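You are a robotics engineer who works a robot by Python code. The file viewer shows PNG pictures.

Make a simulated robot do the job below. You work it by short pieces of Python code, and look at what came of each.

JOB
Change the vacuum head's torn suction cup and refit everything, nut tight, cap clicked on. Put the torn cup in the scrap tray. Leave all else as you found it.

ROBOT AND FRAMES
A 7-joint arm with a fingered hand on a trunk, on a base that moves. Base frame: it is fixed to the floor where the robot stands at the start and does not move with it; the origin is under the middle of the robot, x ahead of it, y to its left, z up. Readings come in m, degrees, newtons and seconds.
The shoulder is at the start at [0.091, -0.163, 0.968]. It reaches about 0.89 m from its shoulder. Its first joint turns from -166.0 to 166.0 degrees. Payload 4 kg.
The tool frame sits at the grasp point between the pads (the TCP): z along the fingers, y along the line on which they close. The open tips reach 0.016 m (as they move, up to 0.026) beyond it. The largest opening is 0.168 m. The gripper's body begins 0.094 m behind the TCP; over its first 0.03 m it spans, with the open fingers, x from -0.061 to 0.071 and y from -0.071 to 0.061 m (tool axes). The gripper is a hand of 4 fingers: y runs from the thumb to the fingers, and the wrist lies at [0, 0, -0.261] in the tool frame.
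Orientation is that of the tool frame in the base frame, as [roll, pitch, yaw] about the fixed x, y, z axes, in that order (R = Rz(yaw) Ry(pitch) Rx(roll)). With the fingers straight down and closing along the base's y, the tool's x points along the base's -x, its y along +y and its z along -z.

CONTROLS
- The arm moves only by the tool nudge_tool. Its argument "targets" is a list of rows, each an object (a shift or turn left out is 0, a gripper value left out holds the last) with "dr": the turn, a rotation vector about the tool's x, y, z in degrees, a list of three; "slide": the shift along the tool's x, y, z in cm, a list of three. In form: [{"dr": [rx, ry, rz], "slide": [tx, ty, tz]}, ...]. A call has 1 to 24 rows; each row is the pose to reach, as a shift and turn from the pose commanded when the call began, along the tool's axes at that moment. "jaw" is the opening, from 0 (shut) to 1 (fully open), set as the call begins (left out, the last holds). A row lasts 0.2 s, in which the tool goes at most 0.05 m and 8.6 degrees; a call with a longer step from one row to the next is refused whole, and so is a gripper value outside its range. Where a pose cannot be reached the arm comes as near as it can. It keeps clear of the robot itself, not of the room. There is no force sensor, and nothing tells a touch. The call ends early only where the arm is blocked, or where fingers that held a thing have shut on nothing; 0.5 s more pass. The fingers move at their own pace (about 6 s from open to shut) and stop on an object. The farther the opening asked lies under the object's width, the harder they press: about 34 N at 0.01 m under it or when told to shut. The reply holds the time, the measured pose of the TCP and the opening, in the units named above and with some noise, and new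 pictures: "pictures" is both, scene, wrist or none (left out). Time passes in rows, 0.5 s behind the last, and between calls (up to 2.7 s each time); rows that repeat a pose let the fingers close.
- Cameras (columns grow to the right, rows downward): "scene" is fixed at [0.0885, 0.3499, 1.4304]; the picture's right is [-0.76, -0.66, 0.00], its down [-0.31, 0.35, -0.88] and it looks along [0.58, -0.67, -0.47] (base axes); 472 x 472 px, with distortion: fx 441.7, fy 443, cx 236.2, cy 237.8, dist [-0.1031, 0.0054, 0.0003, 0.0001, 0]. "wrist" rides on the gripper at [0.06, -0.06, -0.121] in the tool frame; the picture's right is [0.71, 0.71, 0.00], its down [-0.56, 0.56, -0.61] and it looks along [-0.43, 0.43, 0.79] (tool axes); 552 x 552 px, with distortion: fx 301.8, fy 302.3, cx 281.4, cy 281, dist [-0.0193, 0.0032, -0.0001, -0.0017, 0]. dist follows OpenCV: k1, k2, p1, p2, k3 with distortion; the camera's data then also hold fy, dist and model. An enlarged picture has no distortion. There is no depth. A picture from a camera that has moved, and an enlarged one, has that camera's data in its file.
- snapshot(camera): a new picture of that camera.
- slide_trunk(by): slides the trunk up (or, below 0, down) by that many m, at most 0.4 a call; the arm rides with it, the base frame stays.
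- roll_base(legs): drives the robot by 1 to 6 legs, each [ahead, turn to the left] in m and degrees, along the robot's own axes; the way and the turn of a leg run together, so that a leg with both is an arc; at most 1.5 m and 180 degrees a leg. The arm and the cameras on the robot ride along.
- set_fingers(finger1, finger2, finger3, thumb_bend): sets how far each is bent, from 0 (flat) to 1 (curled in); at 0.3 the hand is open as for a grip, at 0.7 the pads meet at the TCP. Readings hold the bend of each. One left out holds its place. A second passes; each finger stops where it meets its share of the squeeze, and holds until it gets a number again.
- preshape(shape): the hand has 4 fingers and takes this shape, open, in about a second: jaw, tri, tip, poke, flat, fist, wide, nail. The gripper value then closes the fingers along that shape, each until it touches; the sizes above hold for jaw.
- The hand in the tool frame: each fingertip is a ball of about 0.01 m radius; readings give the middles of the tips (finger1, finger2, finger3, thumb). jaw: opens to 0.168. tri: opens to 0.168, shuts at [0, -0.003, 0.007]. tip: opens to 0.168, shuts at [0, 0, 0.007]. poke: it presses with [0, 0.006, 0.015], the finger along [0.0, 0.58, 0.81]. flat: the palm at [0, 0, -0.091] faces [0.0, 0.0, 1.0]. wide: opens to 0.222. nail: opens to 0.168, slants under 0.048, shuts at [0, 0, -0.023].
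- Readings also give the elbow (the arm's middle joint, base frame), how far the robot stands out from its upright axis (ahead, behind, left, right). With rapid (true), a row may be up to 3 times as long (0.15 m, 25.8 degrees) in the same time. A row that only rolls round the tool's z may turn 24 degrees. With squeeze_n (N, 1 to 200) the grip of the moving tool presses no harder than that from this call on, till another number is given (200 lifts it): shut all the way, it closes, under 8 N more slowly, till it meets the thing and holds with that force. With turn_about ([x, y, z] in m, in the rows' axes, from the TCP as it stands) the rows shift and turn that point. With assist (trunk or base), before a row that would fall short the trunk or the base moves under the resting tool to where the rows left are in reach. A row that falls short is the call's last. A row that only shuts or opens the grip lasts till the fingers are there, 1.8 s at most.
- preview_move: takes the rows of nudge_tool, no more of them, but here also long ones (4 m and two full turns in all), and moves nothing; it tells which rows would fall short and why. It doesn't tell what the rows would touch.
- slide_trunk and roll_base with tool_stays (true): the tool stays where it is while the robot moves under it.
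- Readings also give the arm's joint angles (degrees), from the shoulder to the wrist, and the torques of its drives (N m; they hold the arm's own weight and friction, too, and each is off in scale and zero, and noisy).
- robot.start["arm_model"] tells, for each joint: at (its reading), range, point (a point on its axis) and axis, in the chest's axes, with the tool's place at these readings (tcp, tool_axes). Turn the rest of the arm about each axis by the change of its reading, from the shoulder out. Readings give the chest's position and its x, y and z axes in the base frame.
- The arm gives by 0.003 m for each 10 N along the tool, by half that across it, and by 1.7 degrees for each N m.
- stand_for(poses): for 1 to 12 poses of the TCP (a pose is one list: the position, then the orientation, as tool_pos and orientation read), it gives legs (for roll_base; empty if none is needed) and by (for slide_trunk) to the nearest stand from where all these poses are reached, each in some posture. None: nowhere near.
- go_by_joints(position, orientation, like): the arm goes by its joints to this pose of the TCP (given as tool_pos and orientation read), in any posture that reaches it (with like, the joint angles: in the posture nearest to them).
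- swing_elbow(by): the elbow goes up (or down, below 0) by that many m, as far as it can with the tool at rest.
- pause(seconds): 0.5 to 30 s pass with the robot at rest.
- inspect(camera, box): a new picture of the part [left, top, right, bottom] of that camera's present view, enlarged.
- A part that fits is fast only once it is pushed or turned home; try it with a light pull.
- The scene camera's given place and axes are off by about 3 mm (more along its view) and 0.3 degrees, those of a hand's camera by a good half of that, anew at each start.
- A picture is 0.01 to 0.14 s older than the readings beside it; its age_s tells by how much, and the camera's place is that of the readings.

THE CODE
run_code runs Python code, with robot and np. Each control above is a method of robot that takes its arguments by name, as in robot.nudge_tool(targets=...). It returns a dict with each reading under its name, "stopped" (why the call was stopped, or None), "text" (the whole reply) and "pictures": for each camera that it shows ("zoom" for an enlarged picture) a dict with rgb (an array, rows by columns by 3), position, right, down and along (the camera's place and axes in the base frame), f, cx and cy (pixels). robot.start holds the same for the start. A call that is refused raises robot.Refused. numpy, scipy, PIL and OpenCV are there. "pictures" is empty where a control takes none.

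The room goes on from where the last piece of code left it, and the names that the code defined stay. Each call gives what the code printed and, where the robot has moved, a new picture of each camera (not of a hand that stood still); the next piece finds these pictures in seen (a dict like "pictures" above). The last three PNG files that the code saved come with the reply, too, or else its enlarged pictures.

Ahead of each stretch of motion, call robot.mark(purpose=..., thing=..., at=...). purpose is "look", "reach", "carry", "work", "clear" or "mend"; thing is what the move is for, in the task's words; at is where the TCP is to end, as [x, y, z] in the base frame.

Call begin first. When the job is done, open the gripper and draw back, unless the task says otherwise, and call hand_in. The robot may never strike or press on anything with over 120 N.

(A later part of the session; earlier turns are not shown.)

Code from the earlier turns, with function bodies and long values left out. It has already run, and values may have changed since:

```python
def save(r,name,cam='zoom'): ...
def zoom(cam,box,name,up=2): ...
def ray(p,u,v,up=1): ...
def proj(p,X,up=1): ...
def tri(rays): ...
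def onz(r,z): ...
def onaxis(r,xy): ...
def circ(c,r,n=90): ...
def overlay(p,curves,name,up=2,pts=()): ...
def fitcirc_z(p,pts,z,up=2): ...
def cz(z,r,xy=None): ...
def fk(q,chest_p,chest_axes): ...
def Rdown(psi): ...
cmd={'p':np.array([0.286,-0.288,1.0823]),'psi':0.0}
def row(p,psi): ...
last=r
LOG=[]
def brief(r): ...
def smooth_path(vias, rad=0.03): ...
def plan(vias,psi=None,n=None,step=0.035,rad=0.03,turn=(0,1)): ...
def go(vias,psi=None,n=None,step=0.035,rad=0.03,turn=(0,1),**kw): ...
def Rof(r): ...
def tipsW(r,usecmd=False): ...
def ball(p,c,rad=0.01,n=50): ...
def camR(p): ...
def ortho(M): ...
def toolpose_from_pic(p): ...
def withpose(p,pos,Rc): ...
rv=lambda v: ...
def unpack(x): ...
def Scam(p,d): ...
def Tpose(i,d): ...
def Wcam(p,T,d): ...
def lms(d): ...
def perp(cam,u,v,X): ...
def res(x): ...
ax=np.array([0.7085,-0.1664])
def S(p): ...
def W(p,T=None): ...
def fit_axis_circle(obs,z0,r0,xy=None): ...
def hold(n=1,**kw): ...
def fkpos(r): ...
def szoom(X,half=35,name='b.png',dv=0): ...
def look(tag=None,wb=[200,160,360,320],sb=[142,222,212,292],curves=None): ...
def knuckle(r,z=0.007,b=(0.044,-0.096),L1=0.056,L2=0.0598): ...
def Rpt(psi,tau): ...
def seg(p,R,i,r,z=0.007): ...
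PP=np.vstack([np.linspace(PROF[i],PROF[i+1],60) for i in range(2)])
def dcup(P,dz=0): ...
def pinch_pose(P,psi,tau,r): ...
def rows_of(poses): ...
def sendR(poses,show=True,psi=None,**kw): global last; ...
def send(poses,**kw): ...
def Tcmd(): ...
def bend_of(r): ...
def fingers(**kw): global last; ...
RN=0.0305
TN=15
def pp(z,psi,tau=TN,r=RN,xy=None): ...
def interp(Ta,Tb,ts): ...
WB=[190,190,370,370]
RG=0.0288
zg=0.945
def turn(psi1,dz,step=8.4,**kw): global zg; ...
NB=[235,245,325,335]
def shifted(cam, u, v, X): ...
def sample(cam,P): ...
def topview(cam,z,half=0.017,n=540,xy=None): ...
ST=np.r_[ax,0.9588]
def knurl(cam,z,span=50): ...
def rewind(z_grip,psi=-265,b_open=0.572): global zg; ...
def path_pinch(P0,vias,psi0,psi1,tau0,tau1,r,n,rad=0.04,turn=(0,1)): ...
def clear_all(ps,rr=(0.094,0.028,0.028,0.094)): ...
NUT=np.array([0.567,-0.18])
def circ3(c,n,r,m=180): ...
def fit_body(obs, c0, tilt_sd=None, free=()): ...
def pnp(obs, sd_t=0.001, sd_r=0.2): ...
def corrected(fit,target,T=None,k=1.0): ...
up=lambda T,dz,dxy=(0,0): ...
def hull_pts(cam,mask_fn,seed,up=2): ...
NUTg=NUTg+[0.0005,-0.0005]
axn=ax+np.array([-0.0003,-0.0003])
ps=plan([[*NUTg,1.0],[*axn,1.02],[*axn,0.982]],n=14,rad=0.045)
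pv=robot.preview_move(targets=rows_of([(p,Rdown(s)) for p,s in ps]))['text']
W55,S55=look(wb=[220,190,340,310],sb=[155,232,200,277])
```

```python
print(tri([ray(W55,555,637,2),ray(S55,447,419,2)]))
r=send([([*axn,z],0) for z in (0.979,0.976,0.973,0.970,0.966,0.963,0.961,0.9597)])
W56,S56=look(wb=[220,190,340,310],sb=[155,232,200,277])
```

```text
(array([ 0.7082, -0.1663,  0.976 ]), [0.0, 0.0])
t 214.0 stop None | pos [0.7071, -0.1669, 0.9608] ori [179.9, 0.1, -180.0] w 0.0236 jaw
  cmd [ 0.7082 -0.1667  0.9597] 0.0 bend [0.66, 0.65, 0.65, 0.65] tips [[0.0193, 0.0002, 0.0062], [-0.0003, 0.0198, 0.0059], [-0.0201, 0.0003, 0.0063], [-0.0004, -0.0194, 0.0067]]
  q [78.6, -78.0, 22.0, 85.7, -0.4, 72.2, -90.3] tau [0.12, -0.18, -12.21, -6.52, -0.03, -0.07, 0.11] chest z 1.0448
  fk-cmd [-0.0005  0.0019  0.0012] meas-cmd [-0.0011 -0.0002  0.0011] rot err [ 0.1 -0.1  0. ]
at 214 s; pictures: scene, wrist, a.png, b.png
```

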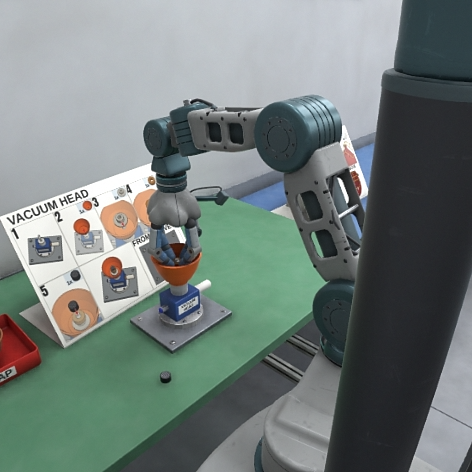

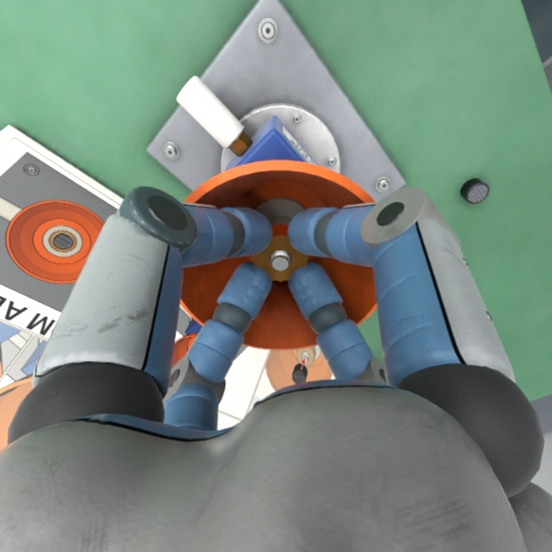

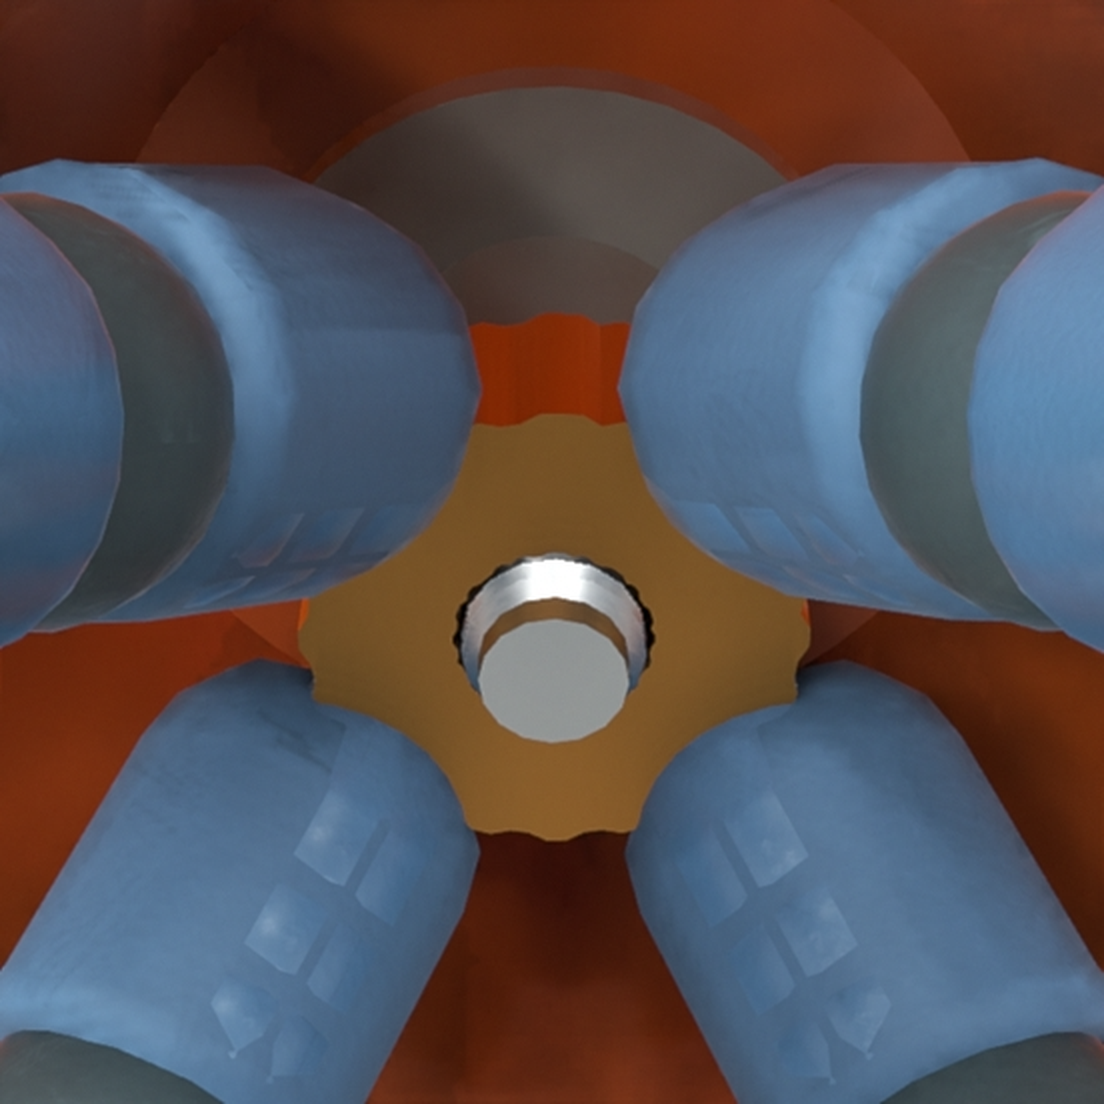

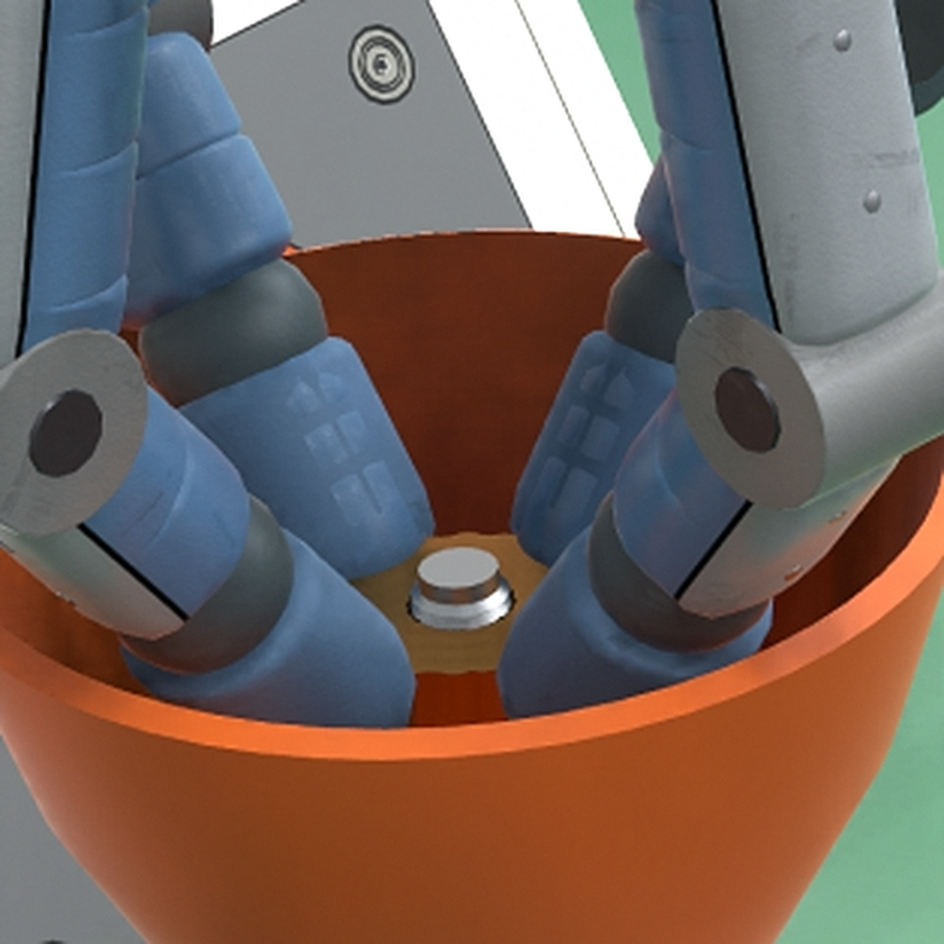

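```python
robot.mark(purpose='work',thing="nut",at=[*axn,0.9593])
ss=[-8]+list(np.linspace(-22,-246,13))+[-256]
ps=[([*axn,0.9593],s) for s in ss]
pv=robot.preview_move(targets=rows_of([(p,Rdown(s)) for p,s in ps]))['text']; print(pv); assert pv.startswith('every')
r=send(ps)
W57,S57=look(wb=[220,190,340,310],sb=[155,232,200,277])
```

```text
every row is in reach
fingertips at the last pose, as now bent (base frame): [[0.714, -0.185, 0.953], [0.69, -0.171, 0.953], [0.704, -0.147, 0.953], [0.727, -0.162, 0.953]]
t 217.4 stop None | pos [0.7103, -0.1661, 0.9596] ori [-179.7, 0.2, -76.3] w 0.0236 jaw
  cmd [ 0.7082 -0.1667  0.9593] -256.0 bend [0.66, 0.65, 0.65, 0.64] tips [[0.0193, 0.0002, 0.0062], [-0.0003, 0.0198, 0.0059], [-0.0201, 0.0003, 0.0063], [-0.0004, -0.0194, 0.0067]]
  q [69.8, -68.0, 16.7, 93.3, -0.7, 69.7, 165.1] tau [0.57, 0.51, -11.29, -5.81, 0.46, 0.37, 0.18] chest z 1.0427
  fk-cmd [ 0.0028  0.0011 -0.0007] meas-cmd [0.0021 0.0006 0.0003] rot err [ 0.27 -0.24 -0.3 ]
at 217 s; pictures: scene, wrist, a.png, b.png
```

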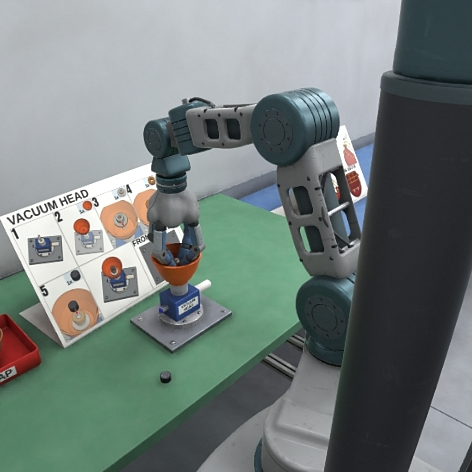

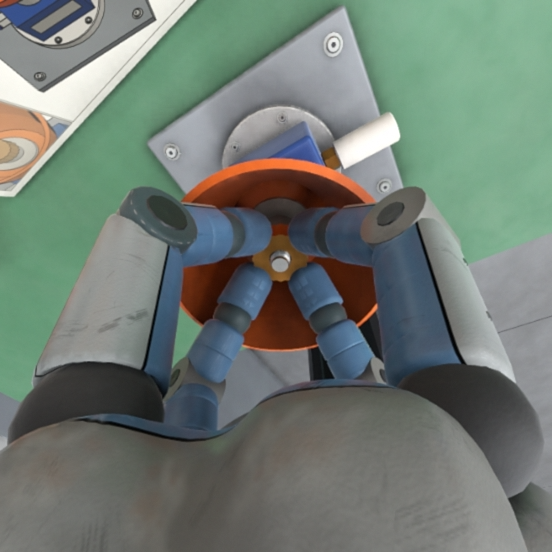

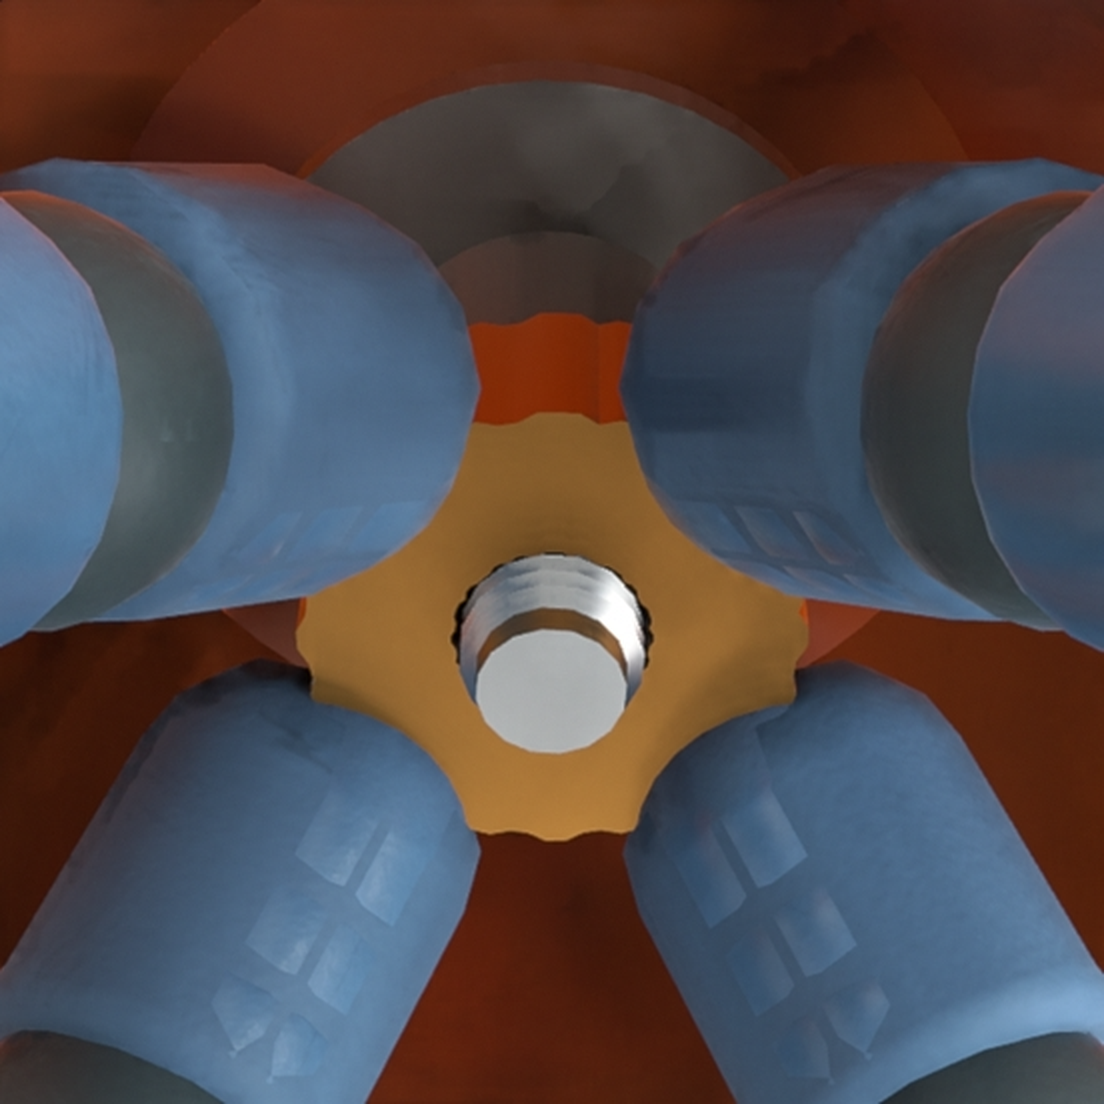

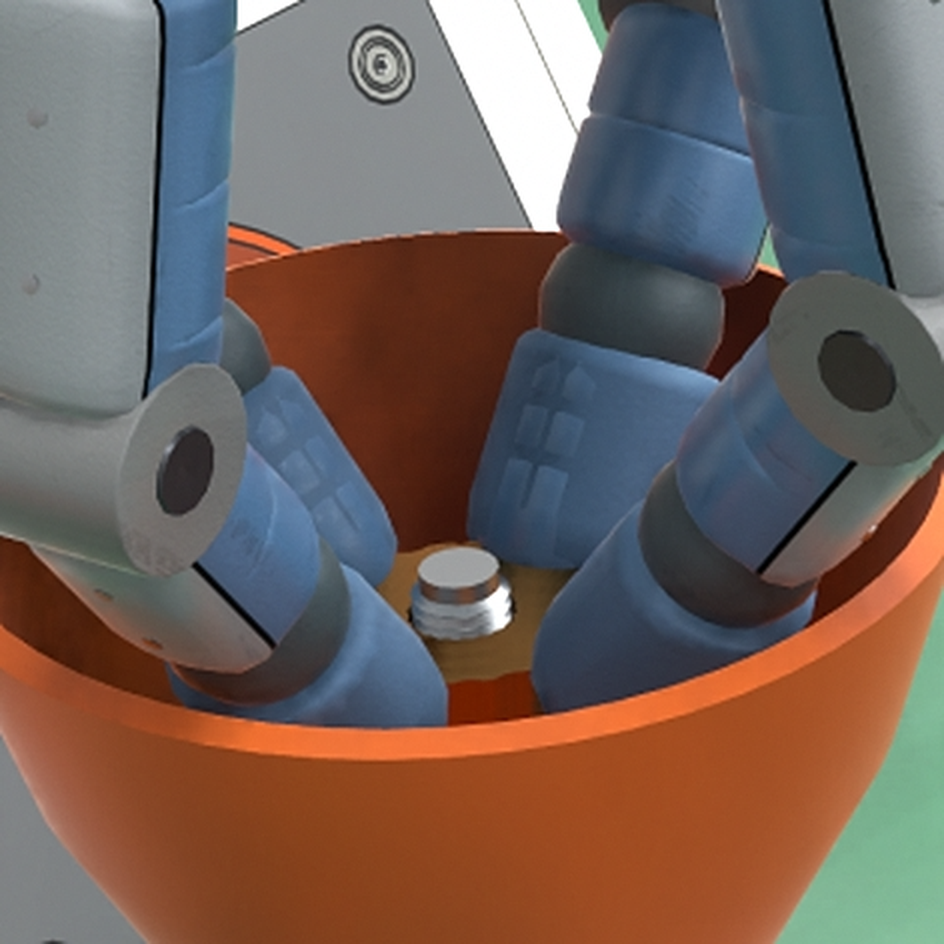

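```python
import inspect as _i, dis
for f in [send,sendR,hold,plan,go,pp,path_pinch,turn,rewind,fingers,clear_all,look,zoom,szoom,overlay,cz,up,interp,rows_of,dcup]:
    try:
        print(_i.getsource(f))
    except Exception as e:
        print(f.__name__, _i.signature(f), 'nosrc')
print(cmd)
print(last['text'])
print(WB,NB,ax,TN,RN,RG,zg)
```

```text
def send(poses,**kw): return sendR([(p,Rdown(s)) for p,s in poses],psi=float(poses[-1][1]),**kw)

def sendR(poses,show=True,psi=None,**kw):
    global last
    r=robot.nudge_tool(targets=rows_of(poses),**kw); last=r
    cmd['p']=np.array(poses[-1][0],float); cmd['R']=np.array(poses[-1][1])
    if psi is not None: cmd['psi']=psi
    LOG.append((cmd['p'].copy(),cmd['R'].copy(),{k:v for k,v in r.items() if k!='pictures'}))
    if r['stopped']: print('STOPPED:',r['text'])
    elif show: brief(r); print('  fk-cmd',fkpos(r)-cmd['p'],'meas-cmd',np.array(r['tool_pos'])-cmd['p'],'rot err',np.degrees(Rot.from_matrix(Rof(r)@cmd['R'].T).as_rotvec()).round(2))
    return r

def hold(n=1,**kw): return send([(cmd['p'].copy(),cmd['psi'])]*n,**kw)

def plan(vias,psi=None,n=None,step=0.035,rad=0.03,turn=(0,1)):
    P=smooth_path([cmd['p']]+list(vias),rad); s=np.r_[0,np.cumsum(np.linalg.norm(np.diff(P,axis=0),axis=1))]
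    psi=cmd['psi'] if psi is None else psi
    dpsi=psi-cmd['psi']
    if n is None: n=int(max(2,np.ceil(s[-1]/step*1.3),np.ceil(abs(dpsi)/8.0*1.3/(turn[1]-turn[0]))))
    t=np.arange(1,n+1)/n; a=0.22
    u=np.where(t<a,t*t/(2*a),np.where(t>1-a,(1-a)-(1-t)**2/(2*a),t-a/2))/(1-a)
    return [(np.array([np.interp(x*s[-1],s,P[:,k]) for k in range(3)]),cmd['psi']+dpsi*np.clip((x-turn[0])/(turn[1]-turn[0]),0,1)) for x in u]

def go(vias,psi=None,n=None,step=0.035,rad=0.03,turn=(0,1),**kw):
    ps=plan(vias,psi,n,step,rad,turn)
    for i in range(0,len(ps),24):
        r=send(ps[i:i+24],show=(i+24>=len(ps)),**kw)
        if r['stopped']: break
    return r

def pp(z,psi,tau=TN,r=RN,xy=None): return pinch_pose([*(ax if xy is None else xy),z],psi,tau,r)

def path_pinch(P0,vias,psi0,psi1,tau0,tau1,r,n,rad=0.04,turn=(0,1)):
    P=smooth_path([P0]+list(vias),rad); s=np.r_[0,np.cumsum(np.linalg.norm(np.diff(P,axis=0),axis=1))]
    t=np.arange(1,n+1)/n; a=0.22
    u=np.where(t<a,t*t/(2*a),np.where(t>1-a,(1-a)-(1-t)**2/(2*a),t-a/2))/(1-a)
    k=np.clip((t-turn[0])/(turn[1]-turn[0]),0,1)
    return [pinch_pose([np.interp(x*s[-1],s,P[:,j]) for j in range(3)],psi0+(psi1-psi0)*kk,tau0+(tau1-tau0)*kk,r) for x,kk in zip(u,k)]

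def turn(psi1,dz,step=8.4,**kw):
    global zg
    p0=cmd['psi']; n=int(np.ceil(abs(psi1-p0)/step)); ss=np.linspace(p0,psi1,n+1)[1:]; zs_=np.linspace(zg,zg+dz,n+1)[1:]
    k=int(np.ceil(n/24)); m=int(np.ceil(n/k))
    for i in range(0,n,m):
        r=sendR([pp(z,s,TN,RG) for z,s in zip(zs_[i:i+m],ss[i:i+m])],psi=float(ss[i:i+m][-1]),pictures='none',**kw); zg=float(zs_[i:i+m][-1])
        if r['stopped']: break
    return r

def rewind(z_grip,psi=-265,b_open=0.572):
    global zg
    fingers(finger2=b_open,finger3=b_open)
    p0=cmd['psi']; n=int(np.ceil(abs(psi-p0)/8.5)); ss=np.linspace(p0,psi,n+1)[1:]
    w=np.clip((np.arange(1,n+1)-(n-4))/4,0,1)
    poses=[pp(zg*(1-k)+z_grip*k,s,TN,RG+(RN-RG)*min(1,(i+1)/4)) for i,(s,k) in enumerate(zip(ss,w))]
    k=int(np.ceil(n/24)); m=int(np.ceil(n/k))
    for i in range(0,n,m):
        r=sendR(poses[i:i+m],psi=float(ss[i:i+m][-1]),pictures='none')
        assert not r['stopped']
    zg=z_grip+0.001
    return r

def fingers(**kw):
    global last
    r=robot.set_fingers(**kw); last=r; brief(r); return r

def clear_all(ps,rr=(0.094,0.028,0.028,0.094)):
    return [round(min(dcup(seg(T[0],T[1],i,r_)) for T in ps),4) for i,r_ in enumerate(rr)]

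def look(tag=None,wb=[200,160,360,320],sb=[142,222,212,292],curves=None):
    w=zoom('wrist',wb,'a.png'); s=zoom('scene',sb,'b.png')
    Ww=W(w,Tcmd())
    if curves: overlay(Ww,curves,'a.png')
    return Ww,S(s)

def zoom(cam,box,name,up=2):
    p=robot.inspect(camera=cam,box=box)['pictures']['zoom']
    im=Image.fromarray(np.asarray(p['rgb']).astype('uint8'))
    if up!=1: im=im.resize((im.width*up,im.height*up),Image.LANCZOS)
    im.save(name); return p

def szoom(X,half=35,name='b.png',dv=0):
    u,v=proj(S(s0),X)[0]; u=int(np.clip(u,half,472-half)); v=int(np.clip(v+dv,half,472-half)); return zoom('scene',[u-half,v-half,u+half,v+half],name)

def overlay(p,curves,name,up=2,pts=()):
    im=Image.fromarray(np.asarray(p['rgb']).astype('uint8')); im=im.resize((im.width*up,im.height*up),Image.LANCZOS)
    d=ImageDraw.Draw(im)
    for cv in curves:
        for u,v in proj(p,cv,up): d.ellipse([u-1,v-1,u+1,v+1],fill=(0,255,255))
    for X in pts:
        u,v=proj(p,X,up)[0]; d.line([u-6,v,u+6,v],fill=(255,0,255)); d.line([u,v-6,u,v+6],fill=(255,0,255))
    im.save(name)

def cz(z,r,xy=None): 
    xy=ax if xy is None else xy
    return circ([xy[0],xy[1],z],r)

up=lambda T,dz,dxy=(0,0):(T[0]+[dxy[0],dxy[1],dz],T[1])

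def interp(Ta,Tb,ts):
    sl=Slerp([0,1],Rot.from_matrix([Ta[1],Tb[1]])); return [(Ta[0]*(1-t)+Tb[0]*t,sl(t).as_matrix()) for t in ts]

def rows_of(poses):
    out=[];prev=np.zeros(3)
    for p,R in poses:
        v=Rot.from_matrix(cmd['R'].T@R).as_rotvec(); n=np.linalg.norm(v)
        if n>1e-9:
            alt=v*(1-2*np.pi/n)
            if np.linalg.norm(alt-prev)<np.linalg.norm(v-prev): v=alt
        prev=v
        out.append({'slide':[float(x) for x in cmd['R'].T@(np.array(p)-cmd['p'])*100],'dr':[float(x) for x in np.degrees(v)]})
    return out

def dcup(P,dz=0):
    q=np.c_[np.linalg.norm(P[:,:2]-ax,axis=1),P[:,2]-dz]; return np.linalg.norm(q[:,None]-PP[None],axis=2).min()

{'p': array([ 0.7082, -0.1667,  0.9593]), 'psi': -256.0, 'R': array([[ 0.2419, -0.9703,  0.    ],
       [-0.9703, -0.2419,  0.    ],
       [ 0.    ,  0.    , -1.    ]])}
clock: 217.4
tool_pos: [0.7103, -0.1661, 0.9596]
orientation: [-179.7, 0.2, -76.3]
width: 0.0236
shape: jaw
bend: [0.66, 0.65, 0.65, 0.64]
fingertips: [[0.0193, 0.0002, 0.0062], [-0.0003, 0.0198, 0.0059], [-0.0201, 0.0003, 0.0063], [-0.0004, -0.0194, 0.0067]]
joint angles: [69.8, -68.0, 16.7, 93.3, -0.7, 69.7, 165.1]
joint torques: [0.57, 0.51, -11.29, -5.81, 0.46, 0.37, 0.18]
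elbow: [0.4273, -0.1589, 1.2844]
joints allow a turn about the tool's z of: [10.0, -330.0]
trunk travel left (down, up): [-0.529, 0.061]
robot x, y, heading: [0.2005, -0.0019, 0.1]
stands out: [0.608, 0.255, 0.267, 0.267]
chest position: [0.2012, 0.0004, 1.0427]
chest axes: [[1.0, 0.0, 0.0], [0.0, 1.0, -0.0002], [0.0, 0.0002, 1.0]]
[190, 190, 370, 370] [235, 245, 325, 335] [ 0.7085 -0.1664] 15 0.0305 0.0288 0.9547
at 217 s; pictures: none, as the robot has not moved
```

```python
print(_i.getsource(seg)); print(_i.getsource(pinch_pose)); print(PP[[0,-1]], len(PP))
for z in [0.963,0.961,0.9593,0.958,0.957,0.956]:
    print(z,[clear_all([(np.array([*ax,z]),Rdown(0))],(r,)*4)[0] for r in (0.020,0.022,0.024,0.026,0.028)])
Ww,Ss=look(wb=WB,sb=[150,230,205,285],curves=[cz(0.9536,0.0138),cz(0.97,0.0498),cz(ST,0.006)])
for l in LOG[-8:]:
    print(l[0],l[2]['clock'] if 'clock' in l[2] else None,l[2].get('width'),l[2].get('joint torques'))
```

```text
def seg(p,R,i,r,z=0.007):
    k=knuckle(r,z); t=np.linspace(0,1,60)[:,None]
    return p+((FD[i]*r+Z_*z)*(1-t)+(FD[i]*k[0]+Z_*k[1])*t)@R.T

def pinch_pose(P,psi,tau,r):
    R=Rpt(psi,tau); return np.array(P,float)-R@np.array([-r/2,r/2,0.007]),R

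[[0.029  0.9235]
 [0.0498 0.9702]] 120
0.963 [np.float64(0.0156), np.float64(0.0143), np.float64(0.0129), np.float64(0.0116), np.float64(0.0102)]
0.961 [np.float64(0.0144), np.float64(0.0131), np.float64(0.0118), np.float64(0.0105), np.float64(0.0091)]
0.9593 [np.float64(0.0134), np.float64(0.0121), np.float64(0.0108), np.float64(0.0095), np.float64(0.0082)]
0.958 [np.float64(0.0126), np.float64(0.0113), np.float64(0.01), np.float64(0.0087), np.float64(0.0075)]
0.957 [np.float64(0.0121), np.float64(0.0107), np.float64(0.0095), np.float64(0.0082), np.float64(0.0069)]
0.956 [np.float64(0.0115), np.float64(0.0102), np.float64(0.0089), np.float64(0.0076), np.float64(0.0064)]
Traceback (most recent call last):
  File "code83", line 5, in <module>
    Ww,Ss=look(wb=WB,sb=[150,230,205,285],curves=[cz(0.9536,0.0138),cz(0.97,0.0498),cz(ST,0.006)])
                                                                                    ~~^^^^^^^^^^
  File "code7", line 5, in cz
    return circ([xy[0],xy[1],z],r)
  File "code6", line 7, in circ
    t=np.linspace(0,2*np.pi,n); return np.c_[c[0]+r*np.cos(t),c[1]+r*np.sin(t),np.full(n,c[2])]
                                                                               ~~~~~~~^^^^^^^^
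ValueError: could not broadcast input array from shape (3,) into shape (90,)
at 217 s; pictures: none, as the robot has not moved
```

```python
p0=cmd['p'].copy()
ps1=[(p0+[0,0,0.0004],-256),(p0+[0,0,0.002],-256),(p0+[0,0,0.009],-254),(p0+[0,0,0.022],-246),(np.array([p0[0],p0[1],0.993]),-238)]
for s in np.linspace(-238,25,12)[1:]: ps1.append((np.array([p0[0],p0[1],0.993]),float(s)))
print(len(ps1), robot.preview_move(targets=rows_of([(p,Rdown(s)) for p,s in ps1]))['text'])
Ta=(ps1[-1][0],Rdown(25))
P0=Ta[0]+Ta[1]@np.array([-RN/2,RN/2,0.007]); print(P0)
zgrip=0.9536-0.0047
ps2=path_pinch(P0,[[*ax,0.978],[*ax,zgrip]],25,90,0,TN,RN,10,rad=0.015,turn=(0,1))
for T in ps2: print(T[0].round(4),clear_all([T],(0.094,0.034,0.034,0.094)))
for l in LOG[-30:]:
    print(l[0].round(4),l[2].get('clock'),l[2].get('bend'),l[2].get('fingertips')[1:3],l[2].get('joint torques')[-1])
```

```text
16 every row is in reach
fingertips at the last pose, as now bent (base frame): [[0.692, -0.175, 0.987], [0.701, -0.149, 0.987], [0.727, -0.158, 0.987], [0.717, -0.184, 0.987]]
[ 0.7156 -0.1464  0.986 ]
[ 0.7101 -0.1688  0.9919] [np.float64(0.0459), np.float64(0.0241), np.float64(0.0218), np.float64(0.0487)]
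[ 0.7111 -0.1731  0.9899] [np.float64(0.047), np.float64(0.0264), np.float64(0.0219), np.float64(0.0514)]
[ 0.7118 -0.1787  0.9868] [np.float64(0.0501), np.float64(0.0282), np.float64(0.0229), np.float64(0.0543)]
[ 0.7126 -0.1834  0.9826] [np.float64(0.0532), np.float64(0.0276), np.float64(0.0236), np.float64(0.056)]
[ 0.714  -0.1864  0.9769] [np.float64(0.0551), np.float64(0.0252), np.float64(0.0234), np.float64(0.0563)]
[ 0.7159 -0.1873  0.9704] [np.float64(0.0554), np.float64(0.0224), np.float64(0.0221), np.float64(0.0556)]
[ 0.7182 -0.1867  0.9636] [np.float64(0.0546), np.float64(0.0199), np.float64(0.0199), np.float64(0.0546)]
[ 0.7205 -0.1855  0.9569] [np.float64(0.0538), np.float64(0.0176), np.float64(0.0176), np.float64(0.0538)]
[ 0.7226 -0.1841  0.9521] [np.float64(0.0536), np.float64(0.0161), np.float64(0.0161), np.float64(0.0536)]
[ 0.7245 -0.1824  0.9501] [np.float64(0.0538), np.float64(0.0158), np.float64(0.0158), np.float64(0.0538)]
[ 0.7079 -0.1666  1.025 ] 152.6 [0.49, 0.49, 0.5, 0.49] [[0.0004, 0.0527, 0.0062], [-0.0518, 0.0001, 0.006]] 0.16
[0.892 0.2   0.92 ] 156.4 [0.49, 0.49, 0.5, 0.49] [[0.0004, 0.0527, 0.0062], [-0.0518, 0.0001, 0.006]] 0.1
[0.893  0.21   0.8595] 157.7 [0.49, 0.49, 0.5, 0.49] [[0.0004, 0.0527, 0.0062], [-0.0518, 0.0001, 0.006]] 0.18
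[0.893  0.21   0.8595] 158.9 [0.4, 0.4, 0.4, 0.41] [[0.0, 0.0719, 0.0074], [-0.0726, 0.0001, 0.0063]] 0.12
[0.6427 0.234  0.89  ] 162.0 [0.4, 0.4, 0.4, 0.41] [[0.0, 0.0719, 0.0074], [-0.0726, 0.0001, 0.0063]] 0.16
[0.6417 0.236  0.8563] 163.3 [0.43, 0.43, 0.43, 0.42] [[-0.0003, 0.0672, 0.0073], [-0.0676, 0.0001, 0.0073]] 0.08
[0.6417 0.236  0.8563] 165.1 [0.5, 0.49, 0.49, 0.49] [[0.0004, 0.0535, 0.0068], [-0.0533, 0.0003, 0.0076]] 0.12
[ 0.7071 -0.1658  1.022 ] 169.1 [0.5, 0.49, 0.49, 0.49] [[0.0004, 0.0535, 0.0068], [-0.0533, 0.0003, 0.0076]] 0.09
[ 0.7079 -0.1652  1.006 ] 170.5 [0.5, 0.49, 0.49, 0.49] [[0.0004, 0.0535, 0.0068], [-0.0533, 0.0003, 0.0076]] 0.07
[ 0.7079 -0.1652  0.958 ] 172.6 [0.5, 0.49, 0.49, 0.49] [[0.0004, 0.0535, 0.0068], [-0.0533, 0.0003, 0.0076]] 0.15
[ 0.7079 -0.1652  0.9595] 173.3 [0.48, 0.47, 0.47, 0.47] [[0.0003, 0.0578, 0.0072], [-0.0582, -0.0001, 0.0078]] 0.1
[ 0.5322 -0.0949  0.8802] 177.6 [0.3, 0.3, 0.3, 0.3] [[0.0002, 0.0927, 0.0069], [-0.0933, 0.0002, 0.0062]] 0.07
[ 0.5347 -0.095   0.8135] 180.3 [0.3, 0.59, 0.59, 0.3] [[0.0001, 0.0341, 0.0069], [-0.0336, -0.0002, 0.0069]] 0.08
[ 0.688  -0.1696  0.9922] 184.8 [0.3, 0.62, 0.63, 0.3] [[0.0002, 0.0254, 0.0085], [-0.0225, 0.0001, 0.0075]] 0.14
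[ 0.6888 -0.1696  0.9753] 185.9 [0.3, 0.62, 0.63, 0.3] [[0.0002, 0.0254, 0.0085], [-0.0225, 0.0001, 0.0075]] 0.14
[ 0.6886 -0.1701  0.9613] 187.3 [0.3, 0.62, 0.63, 0.3] [[0.0002, 0.0254, 0.0085], [-0.0225, 0.0001, 0.0075]] 0.07
[ 0.6886 -0.1701  0.9338] 188.6 [0.3, 0.62, 0.63, 0.3] [[0.0002, 0.0254, 0.0085], [-0.0216, -0.0001, 0.0076]] 0.03
[ 0.6888 -0.1681  0.9952] 191.5 [0.3, 0.6, 0.6, 0.3] [[0.0004, 0.0297, 0.0072], [-0.0306, -0.0004, 0.0065]] 0.08
[ 0.544  -0.1804  0.8378] 194.4 [0.3, 0.6, 0.6, 0.3] [[0.0004, 0.0297, 0.0072], [-0.0306, -0.0004, 0.0065]] 0.11
[ 0.5455 -0.1802  0.8126] 196.6 [0.3, 0.57, 0.57, 0.3] [[-0.0002, 0.0354, 0.0068], [-0.0372, 0.0, 0.0062]] 0.12
[ 0.5455 -0.1802  0.8248] 199.6 [0.3, 0.61, 0.59, 0.3] [[0.0, 0.0277, 0.0057], [-0.0303, 0.0001, 0.0104]] 0.09
[ 0.5465 -0.1802  0.8188] 200.4 [0.3, 0.64, 0.57, 0.3] [[-0.0004, 0.0209, 0.0079], [-0.0338, -0.0005, 0.0121]] 0.12
[ 0.5672 -0.1862  0.845 ] 203.2 [0.3, 0.58, 0.58, 0.3] [[0.0002, 0.0348, 0.0068], [-0.0346, 0.0004, 0.0067]] 0.16
[ 0.5672 -0.1862  0.832 ] 206.0 [0.61, 0.61, 0.61, 0.61] [[-0.0003, 0.0274, 0.0074], [-0.0283, 0.0001, 0.0074]] 0.08
[ 0.5677 -0.1867  0.8168] 206.9 [0.61, 0.61, 0.61, 0.61] [[-0.0003, 0.0274, 0.0074], [-0.0283, 0.0001, 0.0074]] 0.09
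[ 0.5677 -0.1867  0.8168] 208.2 [0.66, 0.65, 0.65, 0.64] [[0.0009, 0.0208, 0.0056], [-0.0201, 0.0003, 0.0063]] 0.11
[ 0.5677 -0.1867  0.832 ] 209.2 [0.66, 0.65, 0.65, 0.64] [[0.0009, 0.0208, 0.0056], [-0.0201, 0.0003, 0.0063]] 0.11
[ 0.7082 -0.1667  0.982 ] 212.2 [0.66, 0.65, 0.65, 0.65] [[-0.0003, 0.0198, 0.0059], [-0.0201, 0.0003, 0.0063]] 0.12
[ 0.7082 -0.1667  0.9597] 214.0 [0.66, 0.65, 0.65, 0.65] [[-0.0003, 0.0198, 0.0059], [-0.0201, 0.0003, 0.0063]] 0.11
[ 0.7082 -0.1667  0.9593] 217.4 [0.66, 0.65, 0.65, 0.64] [[-0.0003, 0.0198, 0.0059], [-0.0201, 0.0003, 0.0063]] 0.18
at 217 s; pictures: scene, wrist
```

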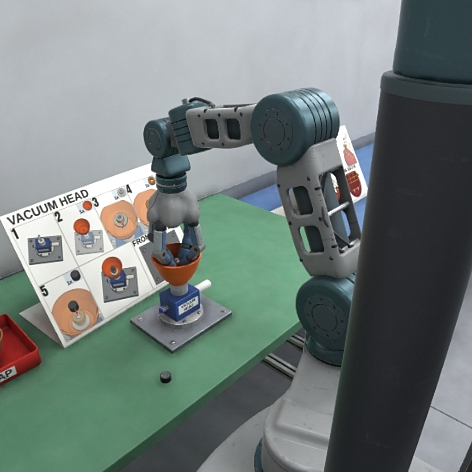

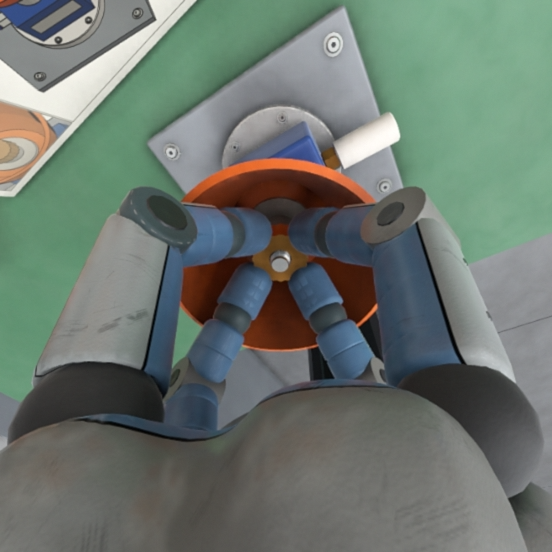

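```python
robot.mark(purpose='reach',thing='nut',at=[float(x) for x in pp(zgrip,90)[0]])
r=send(ps1,jaw=0.19,squeeze_n=34,pictures='none')
assert not r['stopped']
fingers(finger1=0.3,thumb_bend=0.3,finger2=0.572,finger3=0.572)
print(robot.preview_move(targets=rows_of(ps2))['text'])
Ww,Ss=look(wb=WB,sb=[150,230,205,285],curves=[cz(0.9536,0.0138),cz(0.97,0.0498),cz(ST[2],0.006)])
```

```text
t 221.7 stop None | pos [0.7086, -0.1677, 0.9915] ori [-180.0, 0.2, -154.9] w 0.031 jaw
  cmd [ 0.7082 -0.1667  0.993 ] 25.0 bend [0.62, 0.62, 0.62, 0.63] tips [[0.0248, 0.0008, 0.007], [-0.0007, 0.0253, 0.007], [-0.0247, 0.0005, 0.0068], [-0.0003, -0.0262, 0.0073]]
  q [77.0, -76.3, 20.0, 82.3, -0.1, 77.6, -115.9] tau [0.6, -0.57, -13.02, -7.12, 0.1, -0.08, 0.12] chest z 1.0431
  fk-cmd [ 0.0018  0.0006 -0.0024] meas-cmd [ 0.0004 -0.001  -0.0015] rot err [ 0.08 -0.18  0.1 ]
t 223.0 stop None | pos [0.7086, -0.1679, 0.9916] ori [-179.9, 0.1, -155.2] w 0.1069 fingers
  cmd [ 0.7082 -0.1667  0.993 ] 25.0 bend [0.37, 0.57, 0.57, 0.3] tips [[0.0778, -0.0007, 0.0084], [0.0003, 0.036, 0.0072], [-0.0366, -0.0006, 0.0072], [0.0006, -0.0928, 0.0067]]
  q [77.0, -76.4, 19.9, 82.3, 0.2, 77.6, -115.7] tau [0.21, -0.01, -12.75, -7.21, -0.03, 0.04, 0.15] chest z 1.0431
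every row is in reach
fingertips at the last pose, as now bent (base frame): [[0.722, -0.258, 0.926], [0.689, -0.182, 0.949], [0.725, -0.145, 0.95], [0.815, -0.179, 0.926]]
at 223 s; pictures: scene, wrist, b.png, a.png
```

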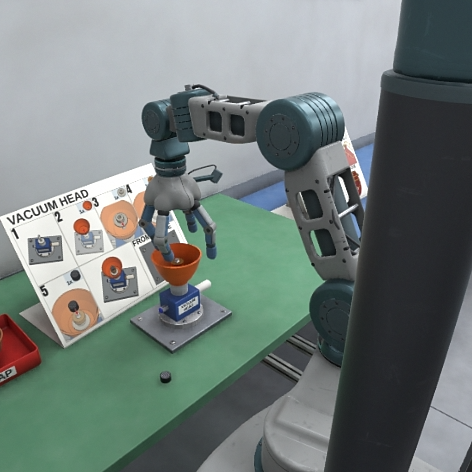

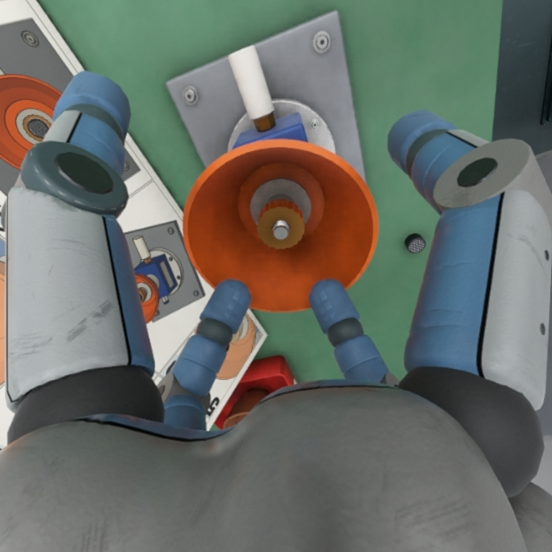

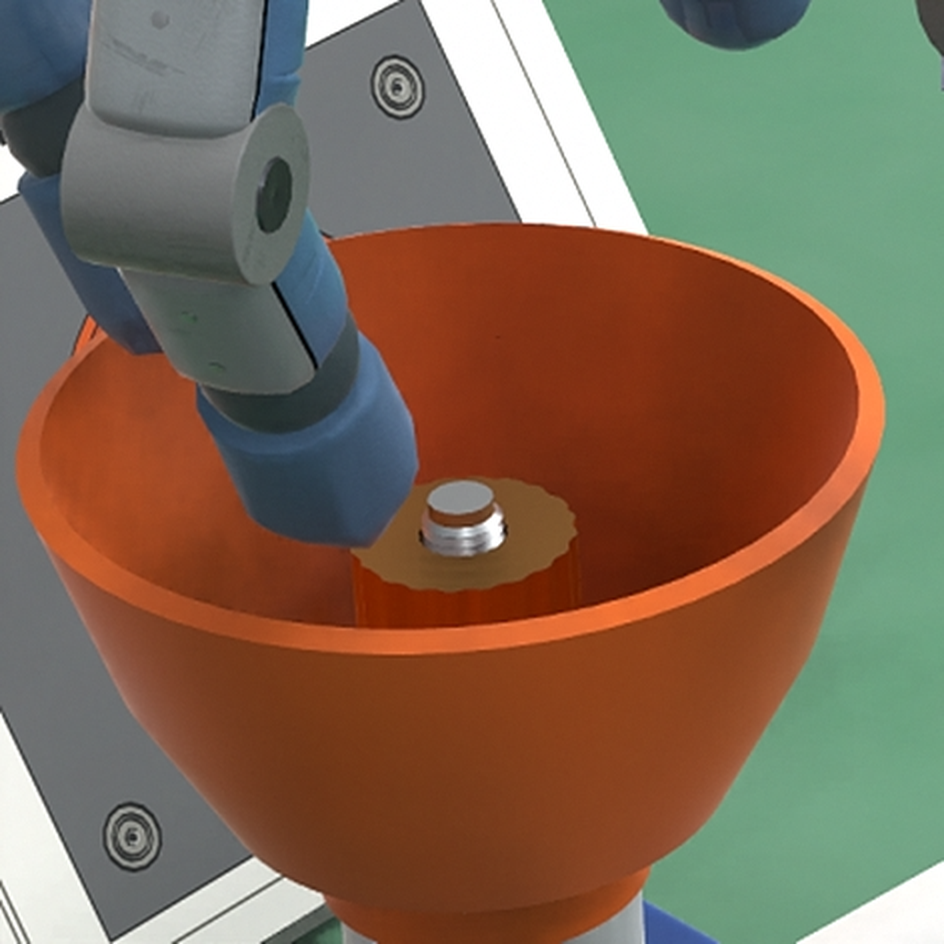

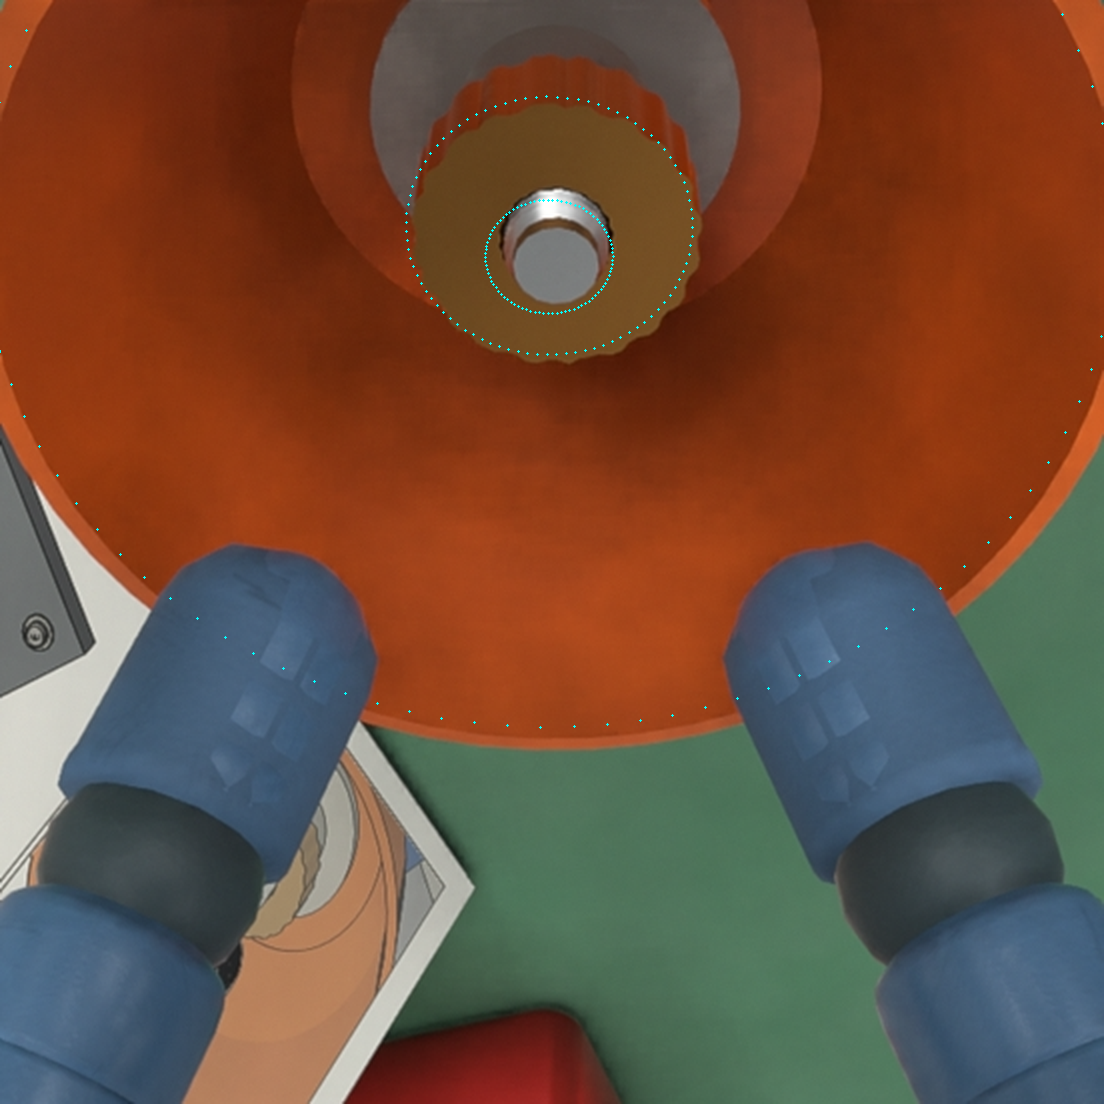

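```python
r=sendR(ps2,psi=90.0,pictures='none')
Ww,Ss=look(wb=WB,sb=[150,230,205,285],curves=[cz(0.9536,0.0138),cz(0.97,0.0498),cz(ST[2],0.004)])
```

```text
t 225.5 stop None | pos [0.7235, -0.1823, 0.9486] ori [169.5, 10.7, -91.0] w 0.1171 fingers
  cmd [ 0.7245 -0.1824  0.9501] 90.0 bend [0.3, 0.57, 0.57, 0.3] tips [[0.0933, 0.0002, 0.006], [0.0003, 0.036, 0.0072], [-0.0366, -0.0006, 0.0072], [0.0006, -0.0928, 0.0067]]
  q [56.7, -35.8, 33.9, 73.4, -59.0, 82.7, -142.8] tau [0.13, -0.66, -14.58, -6.44, -0.22, 0.07, 0.19] chest z 1.0431
  fk-cmd [ 0.0016  0.0003 -0.0013] meas-cmd [-0.001   0.0001 -0.0015] rot err [ 0.15 -0.23 -0.05]
at 225 s; pictures: scene, wrist, b.png, a.png
```

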